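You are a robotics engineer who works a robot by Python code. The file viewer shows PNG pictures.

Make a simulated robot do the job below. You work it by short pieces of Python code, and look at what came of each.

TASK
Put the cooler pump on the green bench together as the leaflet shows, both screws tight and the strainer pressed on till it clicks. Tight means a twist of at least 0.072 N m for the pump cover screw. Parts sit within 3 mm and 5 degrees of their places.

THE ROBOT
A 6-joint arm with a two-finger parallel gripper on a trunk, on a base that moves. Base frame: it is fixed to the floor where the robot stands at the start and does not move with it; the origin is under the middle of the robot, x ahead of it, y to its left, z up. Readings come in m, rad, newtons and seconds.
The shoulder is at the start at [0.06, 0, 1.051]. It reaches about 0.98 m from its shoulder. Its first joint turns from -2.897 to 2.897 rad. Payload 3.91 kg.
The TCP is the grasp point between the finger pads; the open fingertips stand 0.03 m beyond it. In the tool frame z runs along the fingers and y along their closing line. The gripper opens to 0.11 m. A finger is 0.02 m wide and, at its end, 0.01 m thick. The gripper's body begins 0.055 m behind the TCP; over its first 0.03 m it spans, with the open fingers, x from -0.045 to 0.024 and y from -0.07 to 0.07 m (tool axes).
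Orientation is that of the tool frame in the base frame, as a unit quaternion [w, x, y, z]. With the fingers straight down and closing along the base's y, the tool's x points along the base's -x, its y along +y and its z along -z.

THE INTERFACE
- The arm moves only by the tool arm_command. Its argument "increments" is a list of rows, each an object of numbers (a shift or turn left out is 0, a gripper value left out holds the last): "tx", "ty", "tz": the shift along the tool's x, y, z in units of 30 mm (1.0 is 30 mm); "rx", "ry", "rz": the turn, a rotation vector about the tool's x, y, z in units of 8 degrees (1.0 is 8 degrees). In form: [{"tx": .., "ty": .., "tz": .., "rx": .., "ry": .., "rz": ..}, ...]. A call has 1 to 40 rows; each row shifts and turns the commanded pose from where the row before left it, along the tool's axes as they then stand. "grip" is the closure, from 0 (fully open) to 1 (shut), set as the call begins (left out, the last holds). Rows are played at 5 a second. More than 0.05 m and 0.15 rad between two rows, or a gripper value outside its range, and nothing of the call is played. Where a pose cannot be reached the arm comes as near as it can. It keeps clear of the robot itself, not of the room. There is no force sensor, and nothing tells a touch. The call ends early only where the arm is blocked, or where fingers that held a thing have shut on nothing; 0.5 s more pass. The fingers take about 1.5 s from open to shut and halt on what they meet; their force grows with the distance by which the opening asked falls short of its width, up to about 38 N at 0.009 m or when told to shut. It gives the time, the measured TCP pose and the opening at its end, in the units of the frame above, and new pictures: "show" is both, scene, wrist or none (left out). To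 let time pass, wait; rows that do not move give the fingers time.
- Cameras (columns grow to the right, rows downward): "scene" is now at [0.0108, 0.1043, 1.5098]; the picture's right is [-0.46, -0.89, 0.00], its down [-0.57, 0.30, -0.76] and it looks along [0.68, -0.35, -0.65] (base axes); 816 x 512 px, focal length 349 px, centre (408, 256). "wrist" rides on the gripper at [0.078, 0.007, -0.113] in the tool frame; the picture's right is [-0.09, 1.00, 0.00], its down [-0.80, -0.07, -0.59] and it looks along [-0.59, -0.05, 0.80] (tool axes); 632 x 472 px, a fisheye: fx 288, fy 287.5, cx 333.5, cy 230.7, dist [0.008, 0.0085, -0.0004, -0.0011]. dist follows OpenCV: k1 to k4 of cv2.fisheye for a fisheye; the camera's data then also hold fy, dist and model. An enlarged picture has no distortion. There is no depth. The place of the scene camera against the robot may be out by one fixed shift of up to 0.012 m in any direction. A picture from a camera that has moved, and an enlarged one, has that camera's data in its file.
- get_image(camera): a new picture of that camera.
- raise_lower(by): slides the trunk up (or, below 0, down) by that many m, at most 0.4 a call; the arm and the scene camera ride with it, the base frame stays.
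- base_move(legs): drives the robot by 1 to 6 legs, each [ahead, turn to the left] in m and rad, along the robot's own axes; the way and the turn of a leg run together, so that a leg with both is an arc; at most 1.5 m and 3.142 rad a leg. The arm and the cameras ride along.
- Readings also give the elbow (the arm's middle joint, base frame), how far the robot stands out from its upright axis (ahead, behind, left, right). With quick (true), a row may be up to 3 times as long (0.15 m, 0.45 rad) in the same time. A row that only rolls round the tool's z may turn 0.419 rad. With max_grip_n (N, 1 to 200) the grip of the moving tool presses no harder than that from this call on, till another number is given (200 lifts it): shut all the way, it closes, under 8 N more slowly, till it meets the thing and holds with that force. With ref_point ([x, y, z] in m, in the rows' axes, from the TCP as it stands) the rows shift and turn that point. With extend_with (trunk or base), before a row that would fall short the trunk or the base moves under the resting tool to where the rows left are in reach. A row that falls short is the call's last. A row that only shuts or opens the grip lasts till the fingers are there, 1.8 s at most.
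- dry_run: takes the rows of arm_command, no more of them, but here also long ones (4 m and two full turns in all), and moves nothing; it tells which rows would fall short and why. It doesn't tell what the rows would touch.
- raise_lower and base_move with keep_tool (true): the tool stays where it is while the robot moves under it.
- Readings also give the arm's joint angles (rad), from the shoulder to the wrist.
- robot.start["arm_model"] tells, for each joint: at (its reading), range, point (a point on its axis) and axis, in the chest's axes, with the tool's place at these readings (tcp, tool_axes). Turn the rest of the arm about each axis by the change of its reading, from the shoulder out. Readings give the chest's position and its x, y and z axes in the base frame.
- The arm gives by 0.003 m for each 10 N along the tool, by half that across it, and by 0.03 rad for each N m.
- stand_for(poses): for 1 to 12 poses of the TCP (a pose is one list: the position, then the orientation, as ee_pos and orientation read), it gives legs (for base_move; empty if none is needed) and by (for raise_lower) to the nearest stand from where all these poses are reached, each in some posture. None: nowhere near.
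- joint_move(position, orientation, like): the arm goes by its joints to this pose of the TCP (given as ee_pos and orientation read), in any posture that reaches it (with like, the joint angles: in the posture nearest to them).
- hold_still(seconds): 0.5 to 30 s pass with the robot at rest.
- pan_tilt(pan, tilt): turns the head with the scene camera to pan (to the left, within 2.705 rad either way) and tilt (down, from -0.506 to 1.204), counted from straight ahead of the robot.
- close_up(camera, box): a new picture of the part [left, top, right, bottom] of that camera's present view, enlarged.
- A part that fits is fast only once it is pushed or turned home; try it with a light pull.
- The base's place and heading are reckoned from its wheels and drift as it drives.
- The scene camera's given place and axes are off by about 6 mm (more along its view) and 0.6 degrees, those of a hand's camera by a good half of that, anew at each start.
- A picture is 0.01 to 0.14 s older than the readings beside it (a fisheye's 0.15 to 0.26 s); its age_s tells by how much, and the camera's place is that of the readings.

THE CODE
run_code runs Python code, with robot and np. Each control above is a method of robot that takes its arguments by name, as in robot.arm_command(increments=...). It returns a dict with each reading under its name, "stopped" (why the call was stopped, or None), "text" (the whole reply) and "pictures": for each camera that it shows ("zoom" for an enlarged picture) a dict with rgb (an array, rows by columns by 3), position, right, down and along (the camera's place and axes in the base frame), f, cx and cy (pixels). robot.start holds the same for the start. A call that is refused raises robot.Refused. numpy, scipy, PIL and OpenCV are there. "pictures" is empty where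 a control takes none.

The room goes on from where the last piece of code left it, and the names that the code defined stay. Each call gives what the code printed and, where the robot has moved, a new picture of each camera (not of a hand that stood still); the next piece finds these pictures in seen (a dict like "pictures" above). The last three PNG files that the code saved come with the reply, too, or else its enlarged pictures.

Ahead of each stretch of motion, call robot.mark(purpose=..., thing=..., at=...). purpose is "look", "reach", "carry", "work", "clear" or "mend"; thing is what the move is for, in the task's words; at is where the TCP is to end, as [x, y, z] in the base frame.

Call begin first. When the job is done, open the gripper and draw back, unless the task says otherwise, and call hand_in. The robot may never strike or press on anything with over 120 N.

Request:
begin()

```text
The code runs in /workdir/runs/start0.
time_s: 0.0
ee_pos: [0.1712, -0.4243, 1.1939]
orientation: [0.0, 0.0, 1.0, 0.0]
opening: 0.11
joint angles: [1.316, 0.08, 0.0, 1.719, 0.0, 1.342, -1.316]
elbow: [0.0785, -0.0709, 1.4469]
trunk travel left (down, up): [-0.476, 0.134]
robot x, y, heading: [-0.0045, -0.001, -0.003]
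stands out: [0.26, 0.26, 0.263, 0.495]
chest position: [-0.0001, 0.0005, 1.0507]
chest axes: [[1.0, 0.0, 0.0], [0.0, 1.0, 0.0], [0.0, 0.0, 1.0]]
head pan, tilt: [-0.482, 0.702]
at 0 s; pictures: scene, wrist
```

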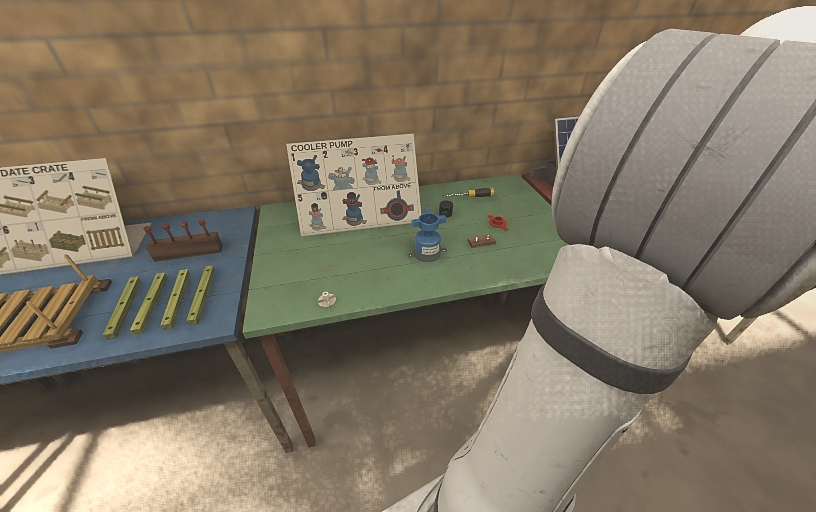

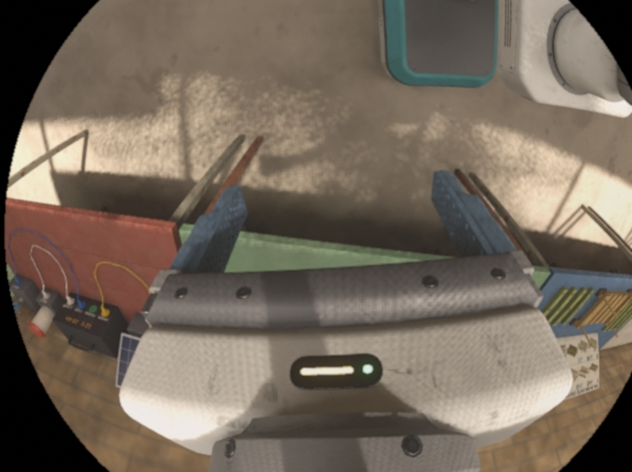

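```python
from PIL import Image
import json
print({k:(v if k not in('pictures',) else None) for k,v in robot.start.items()})
def save(p,name):
    Image.fromarray(np.asarray(p['rgb']).astype(np.uint8)).save(name)
r=robot.close_up(camera='scene',box=[280,128,430,240]); save(r['pictures']['zoom'],'a.png'); print(r['text'])
z=r['pictures']['zoom']; print({k:(v if k!='rgb' else v.shape) for k,v in z.items()})
r=robot.close_up(camera='scene',box=[395,175,525,275]); save(r['pictures']['zoom'],'b.png')
r=robot.close_up(camera='scene',box=[295,275,360,320]); save(r['pictures']['zoom'],'c.png')
```

```text
{'stopped': None, 'text': 'time_s: 0.0\nee_pos: [0.1712, -0.4243, 1.1939]\norientation: [0.0, 0.0, 1.0, 0.0]\nopening: 0.11\njoint angles: [1.316, 0.08, 0.0, 1.719, 0.0, 1.342, -1.316]\nelbow: [0.0785, -0.0709, 1.4469]\ntrunk travel left (down, up): [-0.476, 0.134]\nrobot x, y, heading: [-0.0045, -0.001, -0.003]\nstands out: [0.26, 0.26, 0.263, 0.495]\nchest position: [-0.0001, 0.0005, 1.0507]\nchest axes: [[1.0, 0.0, 0.0], [0.0, 1.0, 0.0], [0.0, 0.0, 1.0]]\nhead pan, tilt: [-0.482, 0.702]', 'time_s': 0.0, 'ee_pos': [0.1712, -0.4243, 1.1939], 'orientation': [0.0, 0.0, 1.0, 0.0], 'opening': 0.11, 'joint angles': [1.316, 0.08, 0.0, 1.719, 0.0, 1.342, -1.316], 'elbow': [0.0785, -0.0709, 1.4469], 'trunk travel left (down, up)': [-0.476, 0.134], 'robot x, y, heading': [-0.0045, -0.001, -0.003], 'stands out': [0.26, 0.26, 0.263, 0.495], 'chest position': [-0.0001, 0.0005, 1.0507], 'chest axes': [[1.0, 0.0, 0.0], [0.0, 1.0, 0.0], [0.0, 0.0, 1.0]], 'head pan, tilt': [-0.482, 0.702], 'pictures': None, 'arm_model': {'at': [1.31528, 0.08116, 0.0, 1.7188, -0.00017, 1.34163, -1.31511], 'range': [[-2.86234, 2.86234], [-1.46608, 2.05949], [0.0, 0.0], [0.03491, 2.56563], [-2.86234, 2.86234],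 [-2.00713, 2.00713], [-3.00197, 3.00197]], 'point': [[0.06, 0.0, -0.1598], [0.06, 0.0, 0.0002], [0.0625, -0.0094, 0.1198], [0.0777, -0.0678, 0.3958], [0.1091, -0.1877, 0.4057], [0.171, -0.4247, 0.3486], [0.171, -0.4247, 0.2786]], 'axis': [[0.0, 0.0, -1.0], [0.9675, 0.2528, 0.0], [0.0, 0.0, 0.0], [0.9675, 0.2528, 0.0], [0.2462, -0.9422, -0.2271], [0.9675, 0.2528, -0.0001], [-0.0001, -0.0001, -1.0]], 'slides': [False, False, False, False, False, False, False], 'tcp': [0.171, -0.4247, 0.1436], 'tool_axes': [[-1.0, 0.0001, 0.0001], [0.0001, 1.0, -0.0001], [-0.0001, -0.0001, -1.0]]}}
4.57 times; it has an f, cx and cy of its own
{'position': array([0.0108, 0.1043, 1.5098]), 'right': array([-0.464 , -0.8858,  0.    ]), 'down': array([-0.5717,  0.2995, -0.7639]), 'along': array([ 0.6767, -0.3544, -0.6454]), 'f': 1596.8, 'cx': 650.3, 'cy': 585.1, 'age_s': 0.055, 'rgb': (512, 816, 3)}
at 0 s; pictures: a.png, b.png, c.png
```

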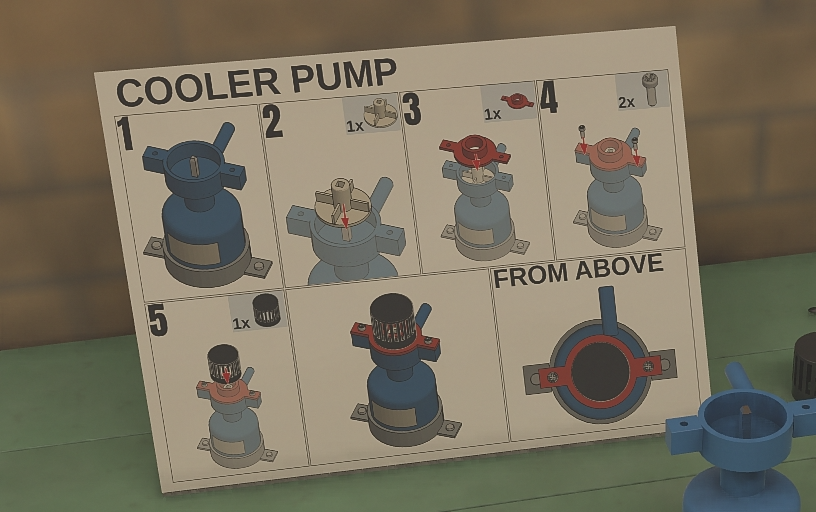

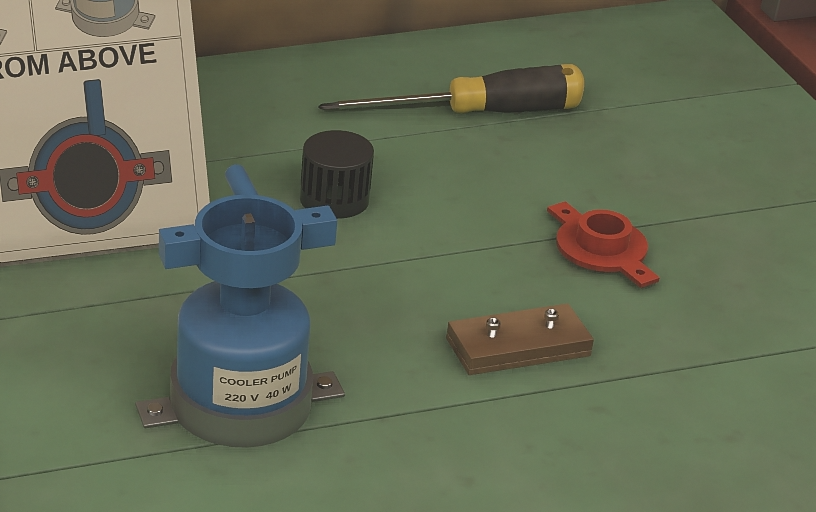

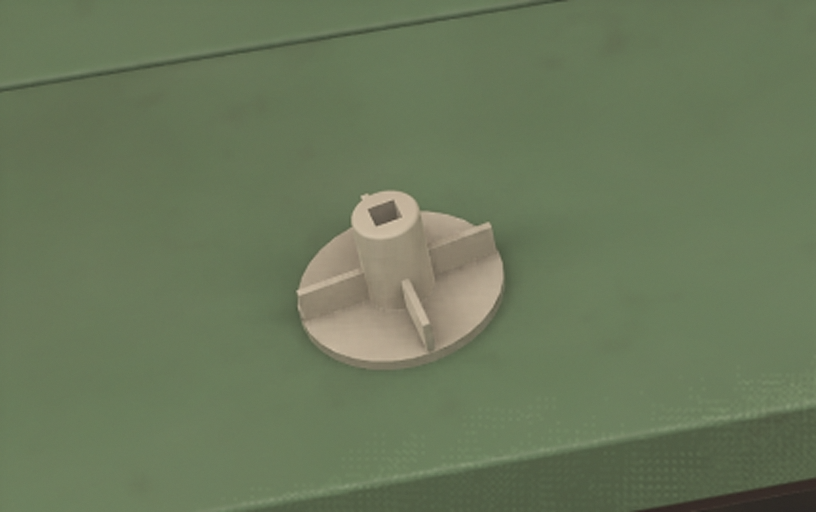

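```python
r=robot.close_up(camera='scene',box=[285,143,361,195]); save(r['pictures']['zoom'],'a.png')
r=robot.close_up(camera='scene',box=[350,138,422,188]); save(r['pictures']['zoom'],'b.png')
r=robot.close_up(camera='scene',box=[330,180,425,232]); save(r['pictures']['zoom'],'c.png')
```

```text
at 0 s; pictures: a.png, b.png, c.png
```

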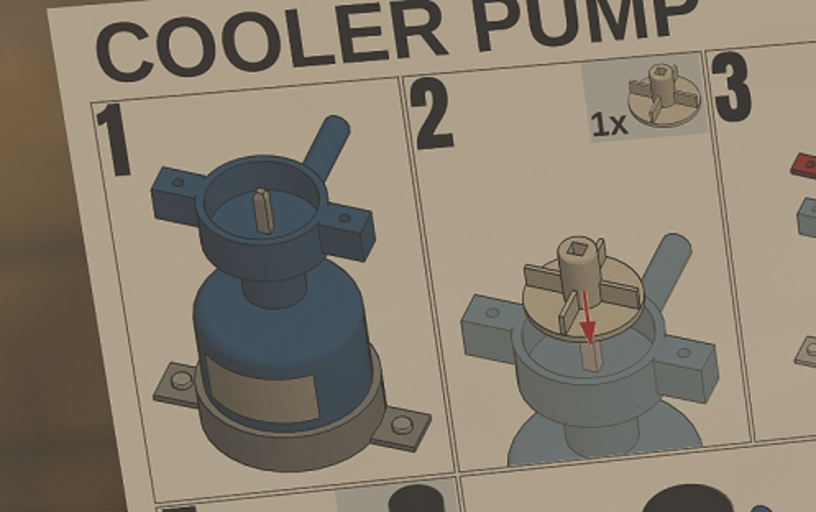

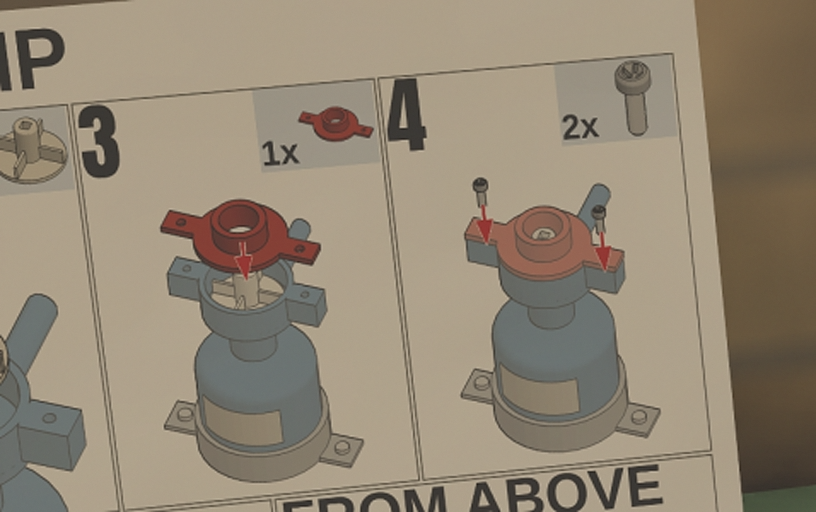

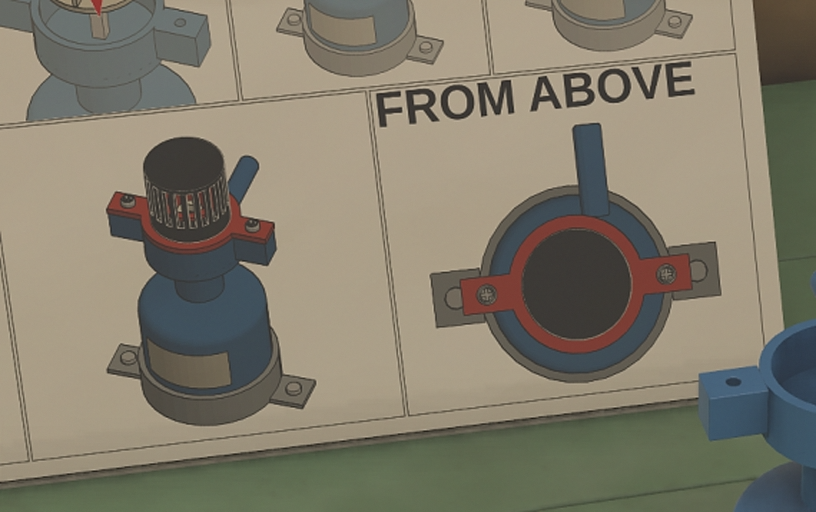

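```python
Z0={}
for n,b in dict(pump=[400,203,460,268],screws=[462,225,502,252],driver=[435,180,505,222]).items():
    r=robot.close_up(camera='scene',box=b); save(r['pictures']['zoom'],n+'.png'); Z0[n]=r['pictures']['zoom']
```

```text
at 0 s; pictures: pump.png, screws.png, driver.png
```

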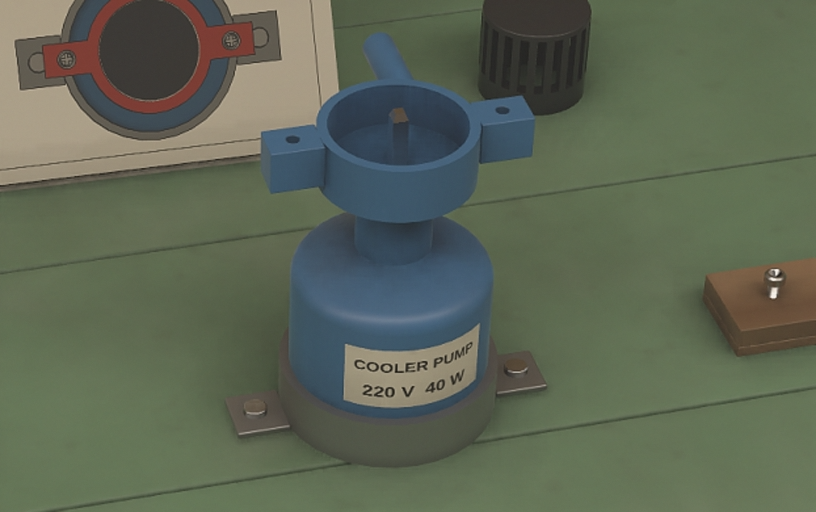

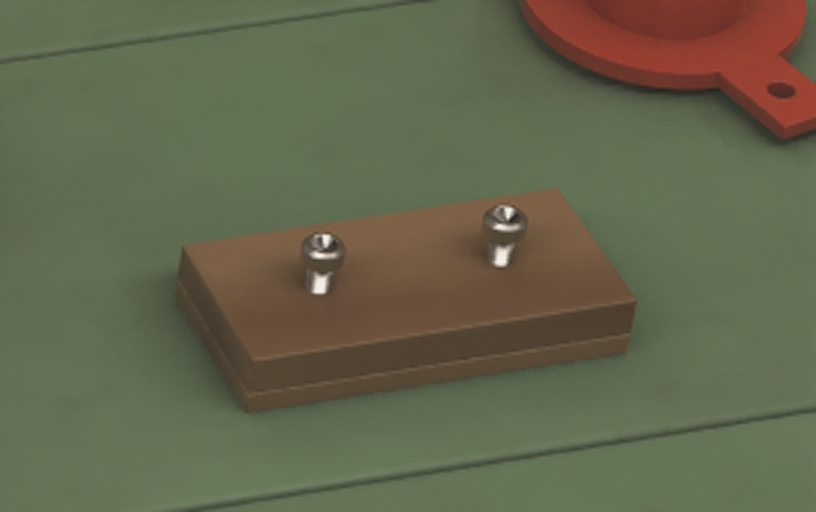

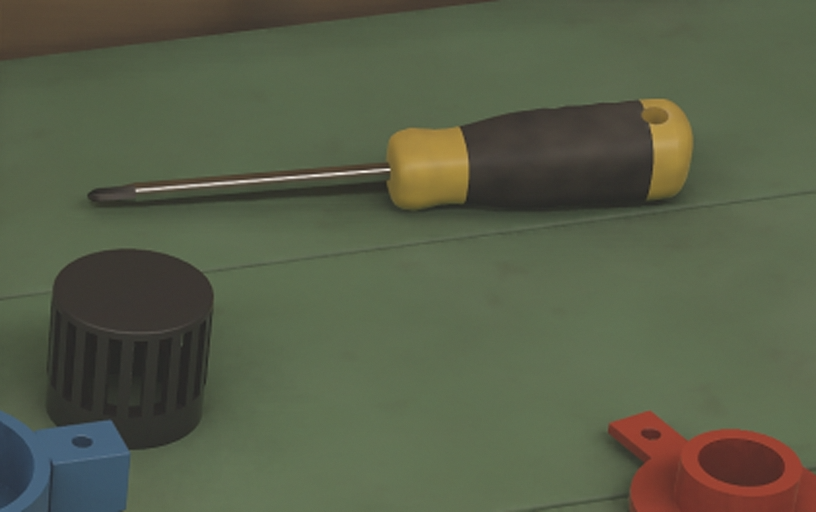

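```python
import cv2
from scipy.spatial.transform import Rotation as Rot
from scipy.optimize import least_squares
np.set_printoptions(precision=4,suppress=True,linewidth=160)
def camR(p): return np.array([p['right'],p['down'],p['along']],float).T
def ray(p,u,v):
    if p.get('dist') is not None:
        K=np.array([[p['f'],0,p['cx']],[0,p.get('fy',p['f']),p['cy']],[0,0,1]],float)
        xy=cv2.fisheye.undistortPoints(np.array([[[u,v]]],float),K,np.array(p['dist'],float))[0,0]
        d=np.array([xy[0],xy[1],1])
    else: d=np.array([(u-p['cx'])/p['f'],(v-p['cy'])/p.get('fy',p['f']),1])
    d=camR(p)@d
    return np.array(p['position'],float),d/np.linalg.norm(d)
def onz(p,u,v,z):
    o,d=ray(p,u,v); return o+d*(z-o[2])/d[2]
def proj(p,X):
    X=np.atleast_2d(X); c=(X-np.array(p['position']))@camR(p)
    if p.get('dist') is not None:
        K=np.array([[p['f'],0,p['cx']],[0,p.get('fy',p['f']),p['cy']],[0,0,1]],float)
        return cv2.fisheye.distortPoints((c[:,:2]/c[:,2:]).reshape(-1,1,2),K,np.array(p['dist'],float)).reshape(-1,2)
    return np.c_[c[:,0]/c[:,2]*p['f']+p['cx'],c[:,1]/c[:,2]*p.get('fy',p['f'])+p['cy']]
def tri(obs):
    A=np.zeros((3,3));b=np.zeros(3);rs=[ray(*o) for o in obs]
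    for o,d in rs:
        M=np.eye(3)-np.outer(d,d);A+=M;b+=M@o
    X=np.linalg.solve(A,b)
    return X,[round(float(np.linalg.norm(np.cross(X-o,d))),4) for o,d in rs]
S0=robot.start['pictures']['scene'];W0=robot.start['pictures']['wrist']
print({k:(v if k!='rgb' else v.shape) for k,v in W0.items()})
print({k:(v if k!='rgb' else v.shape) for k,v in S0.items()})
r=robot.close_up(camera='wrist',box=[500,230,630,330]); zw=r['pictures']['zoom']; save(zw,'a.png');print({k:(v if k!='rgb' else v.shape) for k,v in zw.items()})
r=robot.close_up(camera='scene',box=[95,250,285,370]); zs=r['pictures']['zoom']; save(zs,'b.png')
```

```text
{'position': array([ 0.092 , -0.4171,  1.3074]), 'right': array([0.0874, 0.9962, 0.0003]), 'down': array([ 0.8017, -0.0705,  0.5935]), 'along': array([ 0.5913, -0.0517, -0.8049]), 'f': 288.0, 'cx': 333.5, 'cy': 230.7, 'fy': 287.5, 'dist': array([ 0.008 ,  0.0085, -0.0004, -0.0011]), 'model': 'fisheye', 'age_s': 0.209, 'rgb': (472, 632, 3)}
{'position': array([0.0108, 0.1043, 1.5098]), 'right': array([-0.464 , -0.8858,  0.    ]), 'down': array([-0.5717,  0.2995, -0.7639]), 'along': array([ 0.6767, -0.3544, -0.6454]), 'f': 349.3, 'cx': 408.0, 'cy': 256.0, 'age_s': 0.055, 'rgb': (512, 816, 3)}
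{'position': array([ 0.092 , -0.4171,  1.3074]), 'right': array([0.0874, 0.9962, 0.0003]), 'down': array([ 0.8017, -0.0705,  0.5935]), 'along': array([ 0.5913, -0.0517, -0.8049]), 'f': 590.7, 'cx': -383.8, 'cy': 146.6, 'age_s': 0.209, 'rgb': (632, 632, 3)}
at 0 s; pictures: a.png, b.png
```

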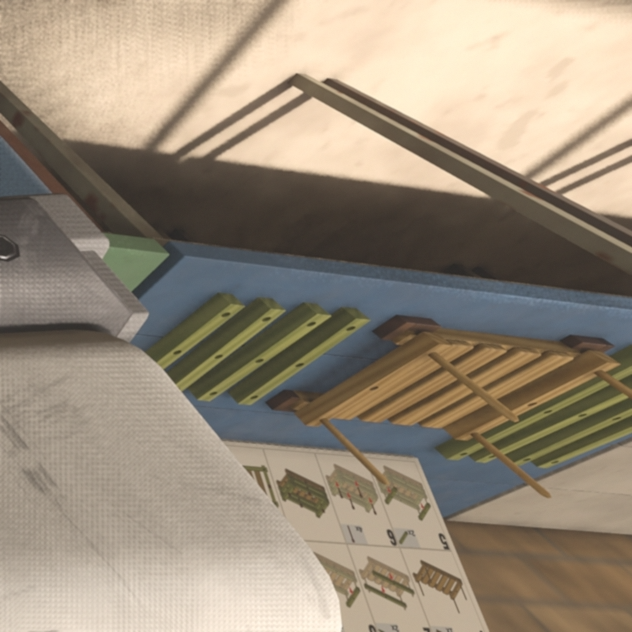

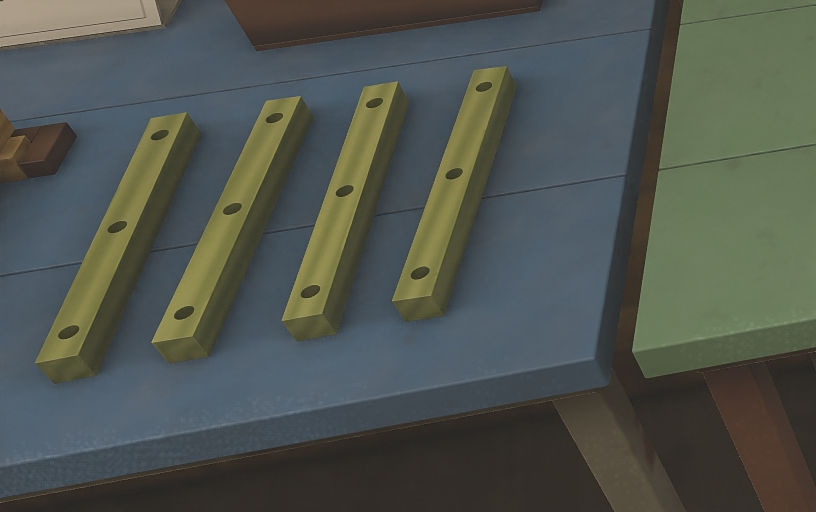

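```python
print(tri([(zw,169,253),(zs,633,351)]))
print(tri([(zw,184,256),(zs,596,358)]))
print(tri([(zw,351,323),(zs,68,332)]),tri([(zw,221,307),(zs,420,272)]))
for zt in (0.75,0.8,0.85):
    print(zt)
    for n,uv in dict(corner=(244,333),frontR=(545,281),backL=(260,206),backR=(520,175),imp=(326,301),pump=(428,254),block=(482,243),cover=(498,222),strainer=(446,213),tip=(445,196),butt=(495,192),leafL=(301,236),leafR=(424,223)).items(): print('  ',n,onz(S0,*uv,zt))
```

```text
(array([0.69  , 0.2186, 0.7959]), [0.0009, 0.0009])
(array([0.6954, 0.2385, 0.7964]), [0.0017, 0.0017])
(array([0.8364, 0.505 , 0.8129]), [0.0022, 0.0022]) (array([0.7956, 0.3232, 0.8076]), [0.0034, 0.0034])
0.75
   corner [0.7283 0.2234 0.75  ]
   frontR [ 0.5033 -0.6341  0.75  ]
   backL [1.3646 0.0732 0.75  ]
   backR [ 1.0825 -1.0443  0.75  ]
   imp [ 0.7381 -0.0059  0.75  ]
   pump [ 0.7853 -0.3779  0.75  ]
   block [ 0.7493 -0.577   0.75  ]
   cover [ 0.8262 -0.7097  0.75  ]
   strainer [ 0.9707 -0.5677  0.75  ]
   tip [ 1.0832 -0.6341  0.75  ]
   butt [ 1.0118 -0.8426  0.75  ]
   leafL [ 1.0862 -0.0222  0.75  ]
   leafR [ 0.9512 -0.4567  0.75  ]
0.8
   corner [0.6811 0.2155 0.8   ]
   frontR [ 0.4709 -0.5855  0.8   ]
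   backL [1.2755 0.0752 0.8   ]
   backR [ 1.012  -0.9687  0.8   ]
   imp [0.6902 0.0014 0.8   ]
   pump [ 0.7343 -0.3462  0.8   ]
   block [ 0.7007 -0.5321  0.8   ]
   cover [ 0.7725 -0.6561  0.8   ]
   strainer [ 0.9076 -0.5235  0.8   ]
   tip [ 1.0127 -0.5855  0.8   ]
   butt [ 0.9459 -0.7803  0.8   ]
   leafL [ 1.0154 -0.0139  0.8   ]
   leafR [ 0.8893 -0.4198  0.8   ]
0.85
   corner [0.6339 0.2077 0.85  ]
   frontR [ 0.4385 -0.5369  0.85  ]
   backL [1.1864 0.0773 0.85  ]
   backR [ 0.9415 -0.8931  0.85  ]
   imp [0.6424 0.0086 0.85  ]
   pump [ 0.6833 -0.3144  0.85  ]
   block [ 0.6521 -0.4873  0.85  ]
   cover [ 0.7188 -0.6026  0.85  ]
   strainer [ 0.8444 -0.4792  0.85  ]
   tip [ 0.9421 -0.5369  0.85  ]
   butt [ 0.88  -0.718  0.85 ]
   leafL [ 0.9447 -0.0056  0.85  ]
   leafR [ 0.8274 -0.3829  0.85  ]
at 0 s; pictures: none, as the robot has not moved
```

```python
AM=robot.start['arm_model']
def fk(q,chest=np.zeros(3),CA=np.eye(3),allp=False):
    R=np.eye(3);t=np.zeros(3);pts=[]
    for i in range(7):
        a=np.array(AM['axis'][i]);p=np.array(AM['point'][i]);pts.append(chest+CA@(R@p+t))
        if np.linalg.norm(a)<.5: continue
        Ri=Rot.from_rotvec(a/np.linalg.norm(a)*(q[i]-AM['at'][i])).as_matrix()
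        t=t+R@(p-Ri@p);R=R@Ri
    P=chest+CA@(R@np.array(AM['tcp'])+t);RR=CA@R@np.array(AM['tool_axes']).T
    return (P,RR,pts) if allp else (P,RR)
def ik(P,R,q0,chest,CA):
    idx=[0,1,3,4,5,6]
    def f(x):
        q=np.zeros(7);q[idx]=x;p,r=fk(q,chest,CA)
        return np.r_[p-P,0.3*Rot.from_matrix(r@R.T).as_rotvec()]
    s=least_squares(f,np.array(q0)[idx]);q=np.zeros(7);q[idx]=s.x
    return q,np.linalg.norm(s.fun)
def Rdown(yaw):  # yaw: heading of the tool's -x (the way the hand camera looks)
    return Rot.from_euler('z',yaw).as_matrix()@np.diag([-1.,1,-1])
ZT=0.796
p=Z0['pump']
a=onz(p,254,406,ZT+.005);b=onz(p,516,364,ZT+.005);print('bolts',a,b,(a+b)/2,np.linalg.norm(a-b),np.degrees(np.arctan2(*(a-b)[1::-1])))
for z in (.91,.92,.93,.94):
    a=onz(p,292.5,139.5,z);b=onz(p,502.5,110,z);print(z,a,b,(a+b)/2,np.linalg.norm(a-b))
print(onz(W0,520,100,0.85),onz(W0,620,112,0.85),onz(W0,400,85,0.3),onz(W0,490,85,0.3),onz(W0,400,85,0.7),onz(W0,490,85,0.7))
h=-0.8;CA=Rot.from_euler('z',h).as_matrix();ch=np.array([.257,-.21,1.05])
for n,P in dict(imp=(.69,0,.85),pump=(.74,-.35,.96),pumpup=(.74,-.35,1.06),block=(.70,-.535,.845),cover=(.776,-.66,.83),strainer=(.91,-.527,.84)).items():
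    print(n,ik(np.array(P),Rdown(-.26),[0,.6,0,1.2,0,1.3,0],ch,CA))
for n,b in dict(cover=[478,208,518,236],strainer=[430,196,462,222],imp=[305,285,347,313],top=[408,205,450,235]).items():
    r=robot.close_up(camera='scene',box=b); Z0[n]=r['pictures']['zoom']
save(Z0['top'],'a.png');save(Z0['cover'],'b.png')
```

```text
bolts [ 0.7567 -0.2951  0.801 ] [ 0.7307 -0.4024  0.801 ] [ 0.7437 -0.3488  0.801 ] 0.11045773949782518 76.35261120528978
0.91 [ 0.7758 -0.3214  0.91  ] [ 0.7556 -0.4035  0.91  ] [ 0.7657 -0.3624  0.91  ] 0.08451523632783428
0.92 [ 0.763  -0.3143  0.92  ] [ 0.7432 -0.395   0.92  ] [ 0.7531 -0.3546  0.92  ] 0.08310617937005113
0.93 [ 0.7503 -0.3072  0.93  ] [ 0.7308 -0.3865  0.93  ] [ 0.7405 -0.3469  0.93  ] 0.08169712241226791
0.94 [ 0.7375 -0.3001  0.94  ] [ 0.7184 -0.3781  0.94  ] [ 0.7279 -0.3391  0.94  ] 0.08028806545448476
[ 0.1729 -0.0962  0.85  ] [0.1632 0.2007 0.85  ] [ 0.2346 -0.2012  0.3   ] [0.2226 0.1452 0.3   ] [ 0.178  -0.2869  0.7   ] [ 0.1708 -0.0781  0.7   ]
imp (array([-1.374 ,  0.5921,  0.    ,  2.0471,  0.    ,  0.5025,  0.834 ]), np.float64(1.1614832609222973e-08))
pump (array([-0.5835,  0.3537,  0.    ,  2.0465, -0.    ,  0.7414,  0.0435]), np.float64(1.6818335149238718e-08))
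pumpup (array([-0.5835,  0.2097,  0.    ,  1.9334, -0.    ,  0.9986,  0.0435]), np.float64(1.1386995762233516e-09))
block (array([-0.1872,  0.639 ,  0.    ,  1.9665,  0.    ,  0.5362, -0.3528]), np.float64(1.010161538627001e-11))
cover (array([-0.0937,  0.9031,  0.    ,  1.4474, -0.    ,  0.7912, -0.4463]), np.float64(1.4936836178041012e-08))
strainer (array([-0.3785,  0.9822,  0.    ,  1.2452, -0.    ,  0.9143, -0.1615]), np.float64(6.504587677613891e-13))
at 0 s; pictures: a.png, b.png
```

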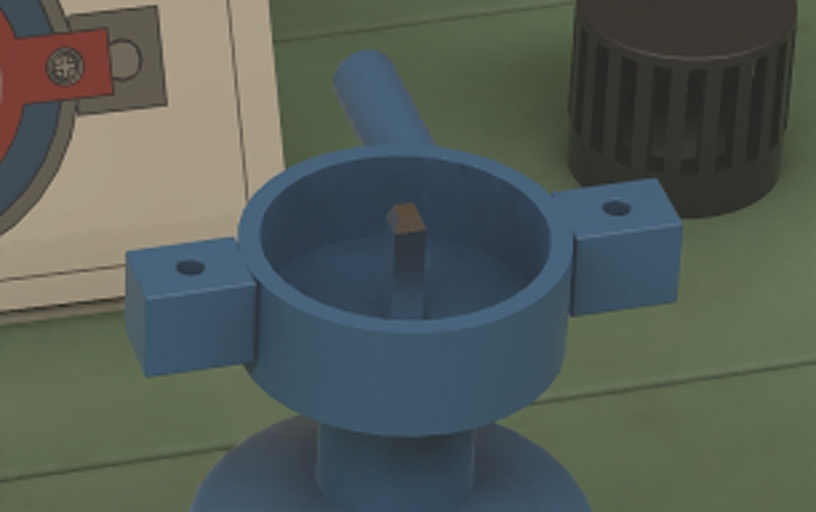

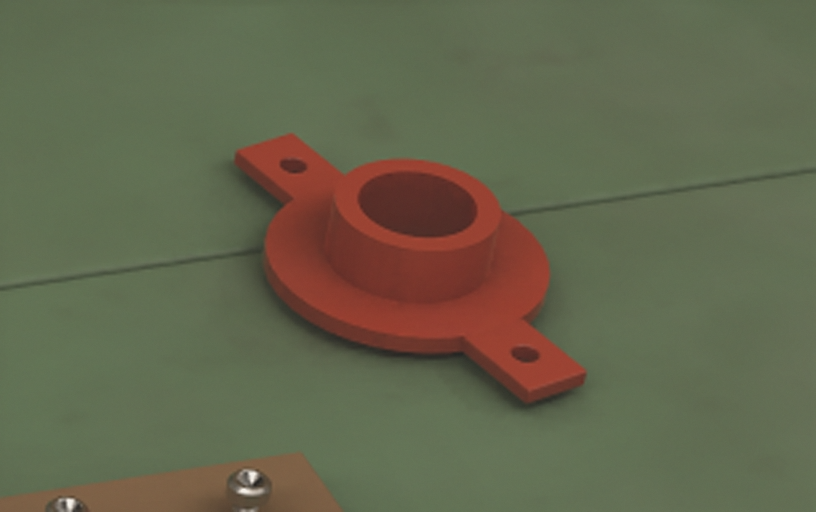

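```python
robot.mark(purpose='reach',thing='impeller (drive up to the green bench)',at=[0.07,-0.63,1.194])
r=robot.base_move(legs=[[0.10,-0.8],[0.24,0]]);print(r['text'])
S1=r['pictures']['scene']
robot.mark(purpose='look',thing='cooler pump and its parts',at=r['ee_pos'])
r=robot.pan_tilt(pan=0.50,tilt=0.90);print(r['text'])
S2=r['pictures']['scene'];last=r
print({k:(v if k!='rgb' else v.shape) for k,v in S2.items()})
```

```text
time_s: 4.0
ee_pos: [0.0848, -0.6268, 1.1943]
orientation: [0.0, 0.386, 0.922, 0.0]
opening: 0.11
joint angles: [1.314, 0.08, 0.0, 1.719, -0.002, 1.342, -1.314]
elbow: [0.2689, -0.3064, 1.4463]
trunk travel left (down, up): [-0.475, 0.135]
robot x, y, heading: [0.2657, -0.2072, -0.795]
stands out: [0.26, 0.26, 0.263, 0.495]
chest position: [0.2656, -0.208, 1.05]
chest axes: [[0.7025, -0.7117, -0.001], [0.7117, 0.7025, 0.0001], [0.0006, -0.0007, 1.0]]
head pan, tilt: [-0.482, 0.702]
time_s: 5.7
ee_pos: [0.0835, -0.625, 1.1939]
orientation: [0.0, 0.386, 0.922, 0.0]
opening: 0.11
joint angles: [1.314, 0.08, 0.0, 1.719, 0.0, 1.342, -1.314]
elbow: [0.2689, -0.3064, 1.4463]
trunk travel left (down, up): [-0.475, 0.135]
robot x, y, heading: [0.2658, -0.2073, -0.795]
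stands out: [0.26, 0.26, 0.275, 0.494]
chest position: [0.2654, -0.2056, 1.0506]
chest axes: [[0.7026, -0.7116, 0.0], [0.7116, 0.7026, 0.0], [0.0, 0.0, 1.0]]
head pan, tilt: [0.501, 0.901]
{'position': array([ 0.4012, -0.0712,  1.4914]), 'right': array([-0.2872, -0.9579,  0.    ]), 'down': array([-0.7502,  0.225 , -0.6218]), 'along': array([ 0.5956, -0.1786, -0.7832]), 'f': 349.3, 'cx': 408.0, 'cy': 256.0, 'age_s': 0.046, 'rgb': (512, 816, 3)}
at 6 s; pictures: scene, wrist
```

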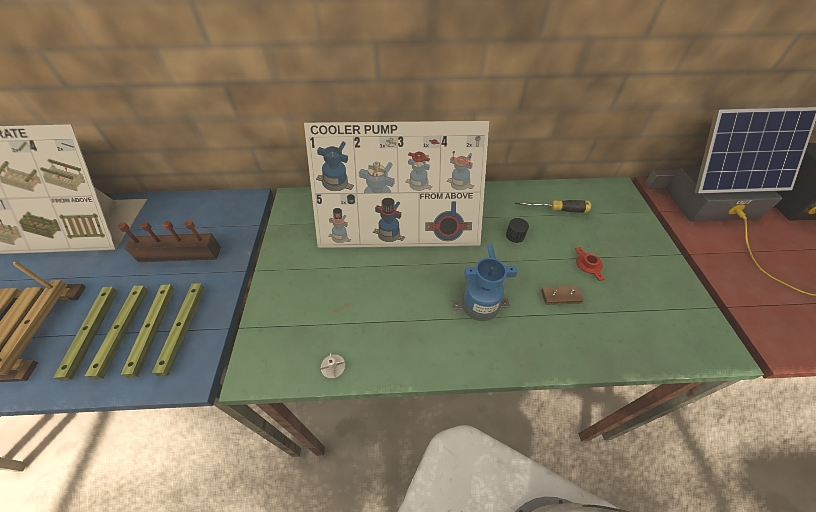

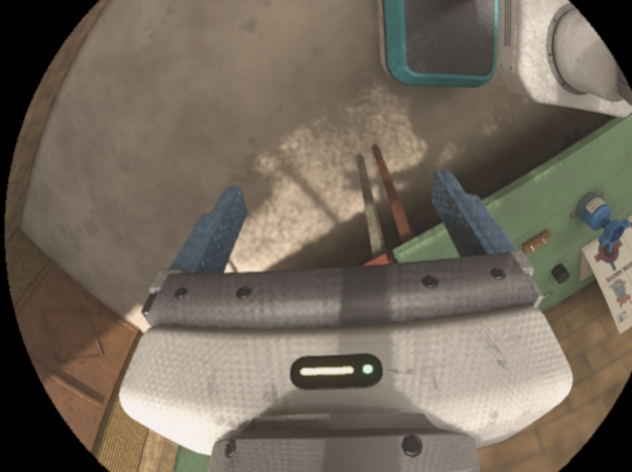

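```python
def zoom(cam,X,half=None,p=None,name=None):
    p=p or robot.get_image(camera=cam)['pictures'][cam]
    u,v=proj(p,np.array(X,float))[0]
    H,W=p['rgb'].shape[:2]
    hw=half or W/12; hh=hw*H/W
    b=[max(0,int(u-hw)),max(0,int(v-hh)),min(W,int(u+hw)),min(H,int(v+hh))]
    z=robot.close_up(camera=cam,box=b)['pictures']['zoom']
    if name: save(z,name)
    return z
Z2={}
for n,X in dict(imp=(.69,0,.805),top=(.744,-.349,.92),pump=(.744,-.349,.86),block=(.70,-.535,.81),cover=(.776,-.66,.80),strainer=(.91,-.527,.81),driver=(.98,-.69,.81)).items():
    Z2[n]=zoom('scene',X,half=34 if n not in('pump','driver') else 68,p=S2)
save(Z2['imp'],'a.png');save(Z2['top'],'b.png');save(Z2['cover'],'c.png')
```

```text
at 6 s; pictures: a.png, b.png, c.png
```

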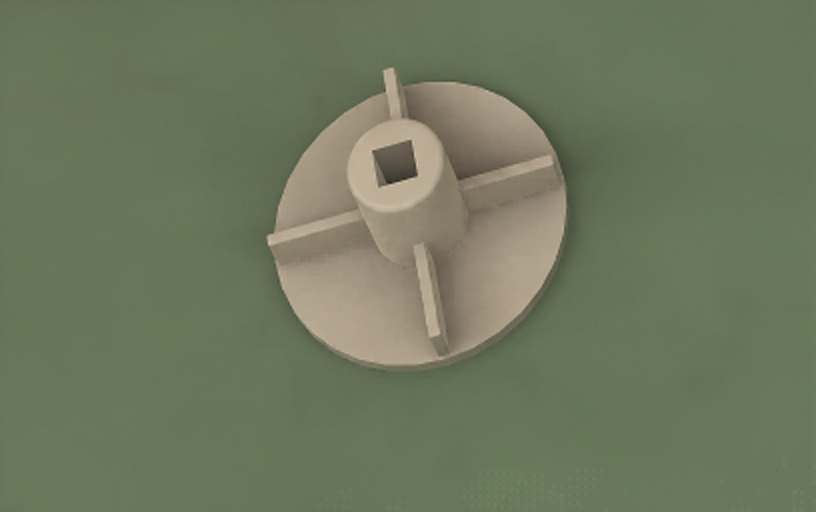

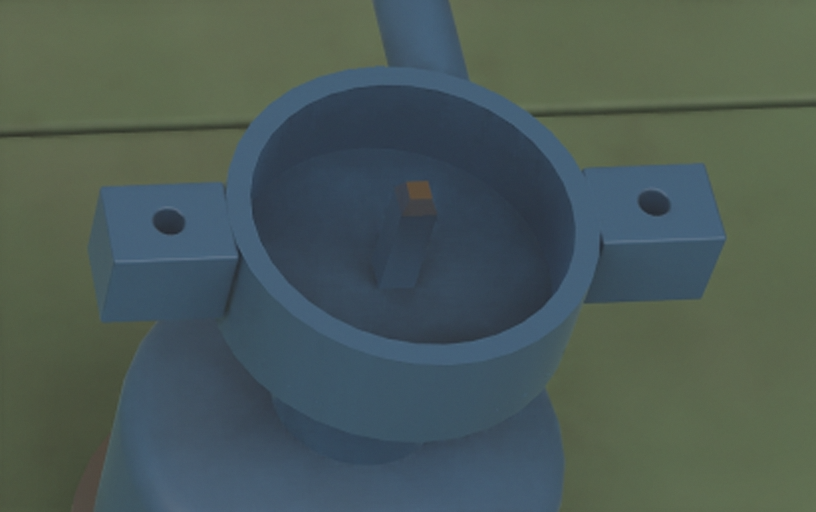

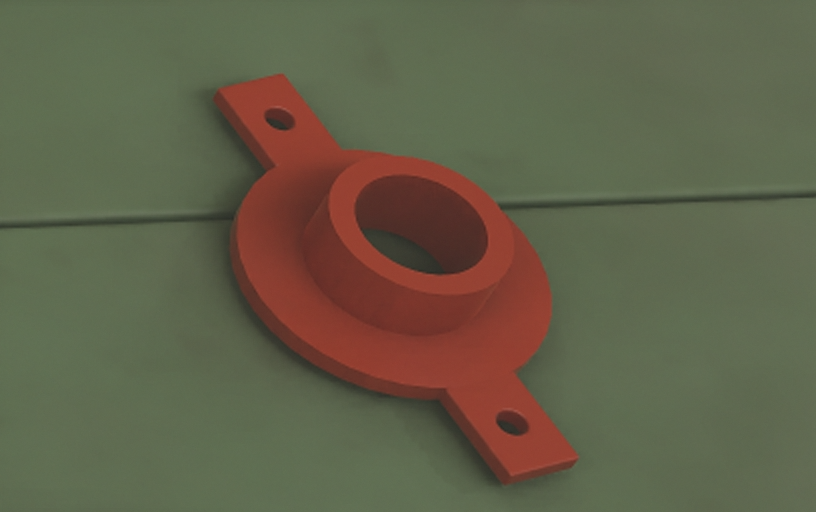

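```python
save(Z2['block'],'a.png');save(Z2['strainer'],'b.png');save(Z2['pump'],'c.png')
```

```text
at 6 s; pictures: a.png, b.png, c.png
```

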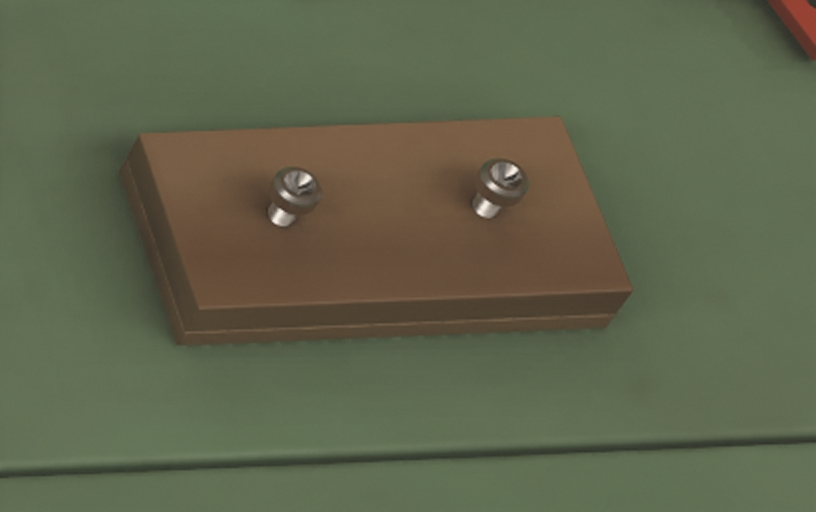

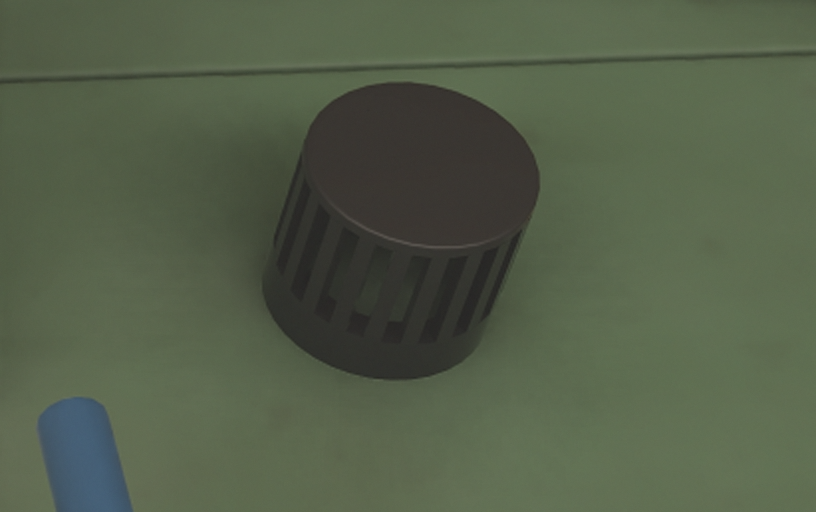

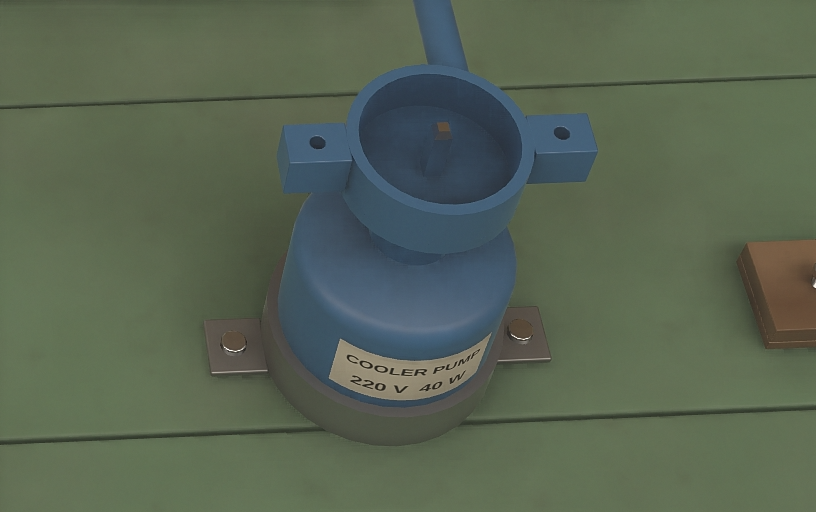

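```python
def ang(d): return np.degrees(np.arctan2(d[1],d[0]))
def height(p,uv,xy):
    o,d=ray(p,*uv); t=((np.array(xy[:2])-o[:2])@d[:2])/(d[:2]@d[:2]); X=o+t*d; return X[2],np.linalg.norm(X[:2]-xy[:2])
def circ(p,pts,z):
    P=np.array([onz(p,*uv,z)[:2] for uv in pts]);A=np.c_[2*P,np.ones(len(P))];s=np.linalg.lstsq(A,(P**2).sum(1),rcond=None)[0]
    r=np.sqrt(s[2]+s[0]**2+s[1]**2);return np.r_[s[:2],z],round(r,5),round(np.std(np.linalg.norm(P-s[:2],axis=1)),5)
print('tri holes',tri([(Z0['top'],190,267),(Z2['top'],169,221)]),tri([(Z0['top'],616,208),(Z2['top'],654,202)]))
print('tri cover',tri([(Z0['cover'],293,165),(Z2['cover'],279.5,118)]),tri([(Z0['cover'],525,354),(Z2['cover'],513,422)]))
p=Z2['imp']
c,r_,_=circ(p,[(440,82),(520,110),(566,200),(535,290),(400,365),(310,330),(276,220),(310,145)],ZT+.002);print('imp disc',c,r_,_)
print('hub top',height(p,(395.5,163.5),c),'vane top',height(p,(412,199),c))
zt=height(p,(395.5,163.5),c)[0];zv=height(p,(412,199),c)[0]
sq=[onz(p,*uv,zt) for uv in [(372,151),(412,140),(418,176),(379,187)]];print([(np.linalg.norm(sq[i]-sq[i-1]),ang(sq[i]-sq[i-1])) for i in range(4)])
print('hub',circ(p,[(347,170),(400,118),(444,160),(390,212)],zt-.001))
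a,b=onz(p,268,240,zv),onz(p,552,160,zv);print(np.linalg.norm(a-b),ang(a-b));a,b=onz(p,389,68,zv),onz(p,437,336,zv);print(np.linalg.norm(a-b),ang(a-b))
p=Z2['pump'];a=onz(p,233.5,341,ZT+.005);b=onz(p,520,328,ZT+.005);pc=(a+b)/2;print('bolts',pc,np.linalg.norm(a-b),ang(a-b))
p=Z2['top'];zp=height(p,(412.5,211.5),pc);print(zp);zp=zp[0]
a,b=onz(p,169,221,zp),onz(p,654,202,zp);print('holes',a,b,np.linalg.norm(a-b),ang(a-b));pc=(a+b)/2
print('shaft top',height(p,(418.5,190),pc),'floor',height(p,(396,275),pc))
print('rim in',circ(p,[(251,200),(390,86),(530,140),(574,230),(440,343),(310,300)],zp),'out',circ(p,[(227,200),(390,67),(600,230),(440,364),(280,304)],zp))
a,b=onz(p,403,217,zp),onz(p,437,215.5,zp);print('shaft',np.linalg.norm(a-b),ang(a-b))
a,b=onz(p,102,187,zp),onz(p,115,262,zp);print('lug w',np.linalg.norm(a-b),'lug h',zp-height(p,(103,321),b)[0])
p=Z2['cover'];a,b=onz(p,279.5,118,ZT+.004),onz(p,513,422,ZT+.004);cc=(a+b)/2;print('cover',cc,np.linalg.norm(a-b),ang(a-b))
zs=height(p,(421.5,224),cc);print(zs,circ(p,[(355,210),(402,175),(488,238),(440,274)],zs[0]),circ(p,[(329,205),(395,155),(514,243),(450,294)],zs[0]))
print('cover thick',height(p,(511,477),onz(p,506,486,ZT)))
p=Z2['block'];zb=height(p,(199,309),onz(p,178,345,ZT));print('block',zb);
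for uv,t in (((280,217),(299,182)),((485,209),(506,174))):
    s=onz(p,*uv,zb[0]);h=height(p,t,s);print(s,h)
print('head',np.linalg.norm(onz(p,273,183,h[0]-.003)-onz(p,319,200,h[0]-.003)),'shank',np.linalg.norm(onz(p,268,212,zb[0])-onz(p,292,222,zb[0])))
p=Z2['strainer'];c=circ(p,[(263,280),(280,330),(330,367),(395,380),(450,366),(478,338)],ZT);print('strainer',c,height(p,(422,164),c[0]))
```

```text
tri holes (array([ 0.7625, -0.3131,  0.9206]), [0.0009, 0.0009]) (array([ 0.7429, -0.394 ,  0.9201]), [0.0007, 0.0007])
tri cover (array([ 0.8224, -0.6639,  0.792 ]), [0.0006, 0.0006]) (array([ 0.7389, -0.6626,  0.7922]), [0.0004, 0.0004])
imp disc [ 0.6994 -0.0018  0.798 ] 0.02434 0.00015
hub top (np.float64(0.8226094547507438), np.float64(0.00018736951789524744)) vane top (np.float64(0.8071041030460357), np.float64(0.0002743978846762412))
[(np.float64(0.006407646969097347), np.float64(1.5172830054388222)), (np.float64(0.006606888788810618), np.float64(-90.21871334280722)), (np.float64(0.006368933224379286), np.float64(179.7886825742223)), (np.float64(0.0064136960297433), np.float64(90.10085961349446))]
hub (array([ 0.6997, -0.0018,  0.8216]), np.float64(0.00794), np.float64(3e-05))
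0.04766857658876497 90.02530203453946
0.04806532307720469 0.49875188605890514
bolts [ 0.7485 -0.3489  0.801 ] 0.10985448471917503 76.28888445545428
(np.float64(0.9278953042762174), np.float64(0.00033130421110967524))
holes [ 0.7582 -0.3092  0.9279] [ 0.7384 -0.3889  0.9279] 0.08203664121760502 76.06712649848006
shaft top (np.float64(0.9339351799493705), np.float64(3.37046272470126e-05)) floor (np.float64(0.9098420722414886), np.float64(0.0006590641233132261))
rim in (array([ 0.7483, -0.3491,  0.9279]), np.float64(0.02674), np.float64(8e-05)) out (array([ 0.7483, -0.3491,  0.9279]), np.float64(0.03092), np.float64(0.0001))
shaft 0.005753239805089116 76.40861566711708
lug w 0.015513234507069972 lug h 0.01710941411115041
cover [ 0.7764 -0.6559  0.8   ] 0.0824182393735013 -0.6616805769326147
(np.float64(0.8141475344542588), np.float64(8.491138872830382e-05)) (array([ 0.7763, -0.6559,  0.8141]), np.float64(0.0129), np.float64(5e-05)) (array([ 0.7764, -0.656 ,  0.8141]), np.float64(0.01802), np.float64(1e-05))
cover thick (np.float64(0.7989149030428443), np.float64(0.0002617459576264769))
block (np.float64(0.8092232968092711), np.float64(0.00010589270873368912))
[ 0.7164 -0.516   0.8092] (np.float64(0.8213040768487975), np.float64(0.00036128049565556727))
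[ 0.7066 -0.5549  0.8092] (np.float64(0.8212144055335742), np.float64(0.0004114943102370708))
head 0.008671600462743616 shank 0.0046265776753381576
strainer (array([ 0.9132, -0.5222,  0.796 ]), np.float64(0.02418), np.float64(8e-05)) (np.float64(0.839462132192581), np.float64(0.0002886393705551741))
at 6 s; pictures: none, as the robot has not moved
```

```python
from scipy.spatial.transform import Slerp
from scipy.interpolate import PchipInterpolator, CubicSpline
def Rq(q): return Rot.from_quat([q[1],q[2],q[3],q[0]]).as_matrix()
def yaw_of(R): return np.arctan2(-R[1,0],-R[0,0])
CMD=dict(P=np.array(last['ee_pos']),R=Rq(last['orientation']))
CMD['yaw']=yaw_of(CMD['R'])
def rows_for(poses,P=None,R=None):
    P=CMD['P'] if P is None else P;R=CMD['R'] if R is None else R;rows=[]
    for p,r in poses:
        t=R.T@(p-P)/.03;w=Rot.from_matrix(R.T@r).as_rotvec()/np.radians(8)
        t[np.abs(t)<1e-7]=0;w[np.abs(w)<1e-7]=0
        rows.append({k:float(x) for k,x in zip(('tx','ty','tz','rx','ry','rz'),np.r_[t,w])});P,R=p,r
    return rows
def timed(path,v=.045,w=.135,a=.35,minrows=1):
    """path: dense array of x,y,z,yaw -> eased samples"""
    d=np.diff(path,axis=0);ds=np.maximum(np.linalg.norm(d[:,:3],axis=1)/v,np.abs(d[:,3])/w)+1e-12
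    s=np.r_[0,np.cumsum(ds)];L=s[-1];n=max(minrows,1)
    while True:
        k=np.arange(n);st=np.minimum(1,np.minimum((k+1)*a,(n-k)*a))
        if st.sum()>=L: break
        n+=1
    ss=np.cumsum(st)*L/st.sum()
    return np.array([np.interp(ss,s,path[:,i]) for i in range(4)]).T
def spline(wps,blend=.05):
    """straight legs through x,y,z,yaw way points with rounded corners"""
    W=np.array([np.r_[CMD['P'],CMD['yaw']]]+[np.array(x,float) for x in wps]);out=[W[0]]
    for i in range(1,len(W)-1):
        l0=np.linalg.norm(W[i,:3]-W[i-1,:3])+1e-9;l1=np.linalg.norm(W[i+1,:3]-W[i,:3])+1e-9
        A=W[i]+(W[i-1]-W[i])*min(.5,blend/l0);B=W[i]+(W[i+1]-W[i])*min(.5,blend/l1)
        out+=[(1-t)**2*A+2*t*(1-t)*W[i]+t*t*B for t in np.linspace(0,1,30)]
    out.append(W[-1]);return np.array(out)
def report(r):
    global last;last=r
    R=Rq(r['orientation']);e=Rot.from_matrix(R@CMD['R'].T).as_rotvec()
    print('t',r['time_s'],'pos',r['ee_pos'],'err mm',np.round((np.array(r['ee_pos'])-CMD['P'])*1e3,1),'rot err',np.round(e,4),'yaw',round(np.degrees(yaw_of(R)),2),'open',r['opening'],'q',r['joint angles'],'chest',r['chest position'],'stopped',r['stopped'])
def play(S,opening=None,dry=False,**kw):
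    poses=[(s[:3],Rdown(s[3])) for s in S];rows=rows_for(poses)
    if dry: return robot.dry_run(increments=rows)
    if opening is not None: kw['grip']=float(np.clip(1-opening/.11,0,1))
    r=robot.arm_command(increments=rows,**kw)
    CMD.update(P=poses[-1][0].copy(),R=poses[-1][1],yaw=S[-1][3]);report(r)
    if r['stopped']: print(r['text'])
    return r
def go(wps,v=.045,w=.135,blend=.05,minrows=1,**kw): return play(timed(spline(wps,blend),v,w,minrows=minrows),**kw)
SH=np.array(last['chest position'])+.06*np.array(last['chest axes'][0])
def polar(P): d=np.array(P[:2])-SH[:2];return np.hypot(*d),np.arctan2(d[1],d[0])
IMP=np.array([.6995,-.0018]);
r0,a0=polar(CMD['P']);r1,a1=polar(IMP);print(SH,r0,np.degrees(a0),r1,np.degrees(a1))
t=np.linspace(0,1,400);aa=a0+(a1-a0)*t;rr=r0+(r1-r0)*t
zz=PchipInterpolator([0,.35,.62,.75,.93,1],[CMD['P'][2],1.16,1.08,1.045,.975,.905])(t)
yy=CMD['yaw']+(np.radians(30)-CMD['yaw'])*t
PATH=np.c_[SH[0]+rr*np.cos(aa),SH[1]+rr*np.sin(aa),zz,yy]
k=int(.6*400);print(PATH[k],np.degrees(PATH[k,3]))
S=timed(PATH);print(len(S));print(play(S,dry=True)['text'])
```

```text
[ 0.3076 -0.2483  1.0506] 0.4383001194980444 -120.74333474152179 0.46301228617823953 32.16604065480103
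[ 0.7048 -0.4664  1.0854 -0.001 ] -0.06006317227226714
30
every row is in reach
at 6 s; pictures: scene, wrist
```

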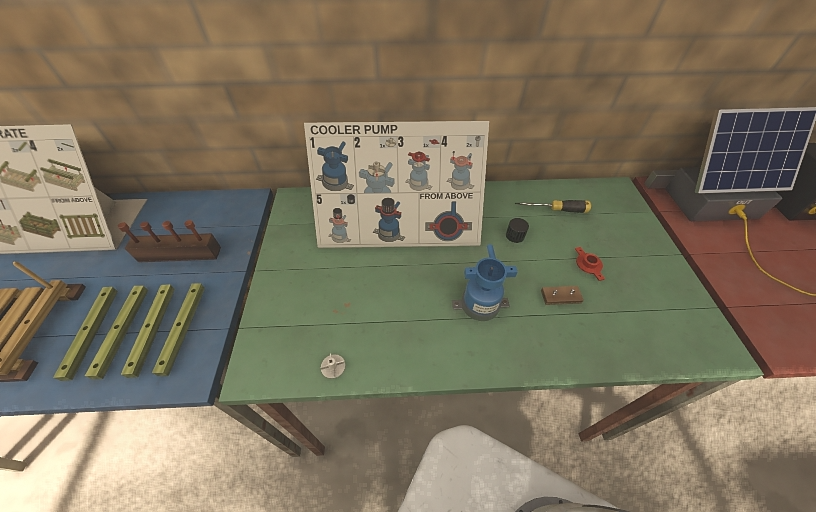

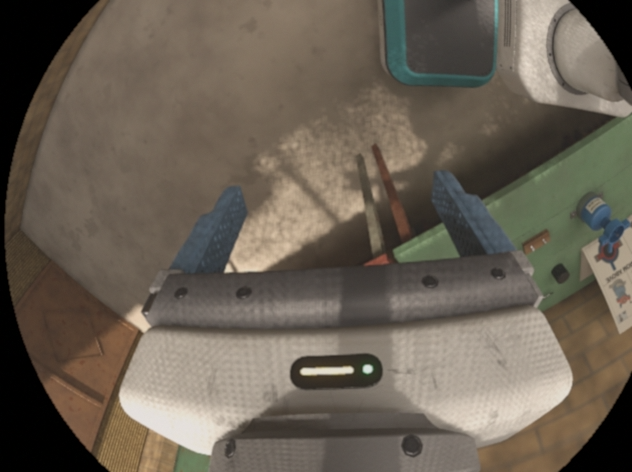

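```python
robot.mark(purpose='reach',thing='impeller',at=[IMP[0],IMP[1],0.84])
r=play(timed(PATH[:k+1]),opening=.045)
R3=r;W3=robot.get_image(camera='wrist')['pictures']['wrist'];Z3={}
for n,X,hw in (('top',(.748,-.349,.928),70),('block',(.711,-.535,.81),52),('cover',(.776,-.656,.80),52)):
    Z3[n]=zoom('wrist',X,half=hw,p=W3,name=n+'.png')
Z3['strainer']=zoom('wrist',(.913,-.522,.82),p=W3)
print({k:(v if k!='rgb' else v.shape) for k,v in W3.items()})
```

```text
t 9.8 pos [0.7062, -0.4662, 1.084] err mm [ 1.4  0.2 -1.4] rot err [0.    0.    0.001] yaw -0.0 open 0.0453 q [-0.291, 0.19, 0.0, 1.887, 0.002, 1.065, -0.504] chest [0.2654, -0.2056, 1.0507] stopped None
{'position': array([ 0.6259, -0.4604,  1.1978]), 'right': array([0.0861, 0.9962, 0.0037]), 'down': array([ 0.8011, -0.0714,  0.5943]), 'along': array([ 0.5924, -0.0482, -0.8042]), 'f': 288.0, 'cx': 333.5, 'cy': 230.7, 'fy': 287.5, 'dist': array([ 0.008 ,  0.0085, -0.0004, -0.0011]), 'model': 'fisheye', 'age_s': 0.189, 'rgb': (472, 632, 3)}
at 10 s; pictures: scene, wrist, top.png, block.png, cover.png
```

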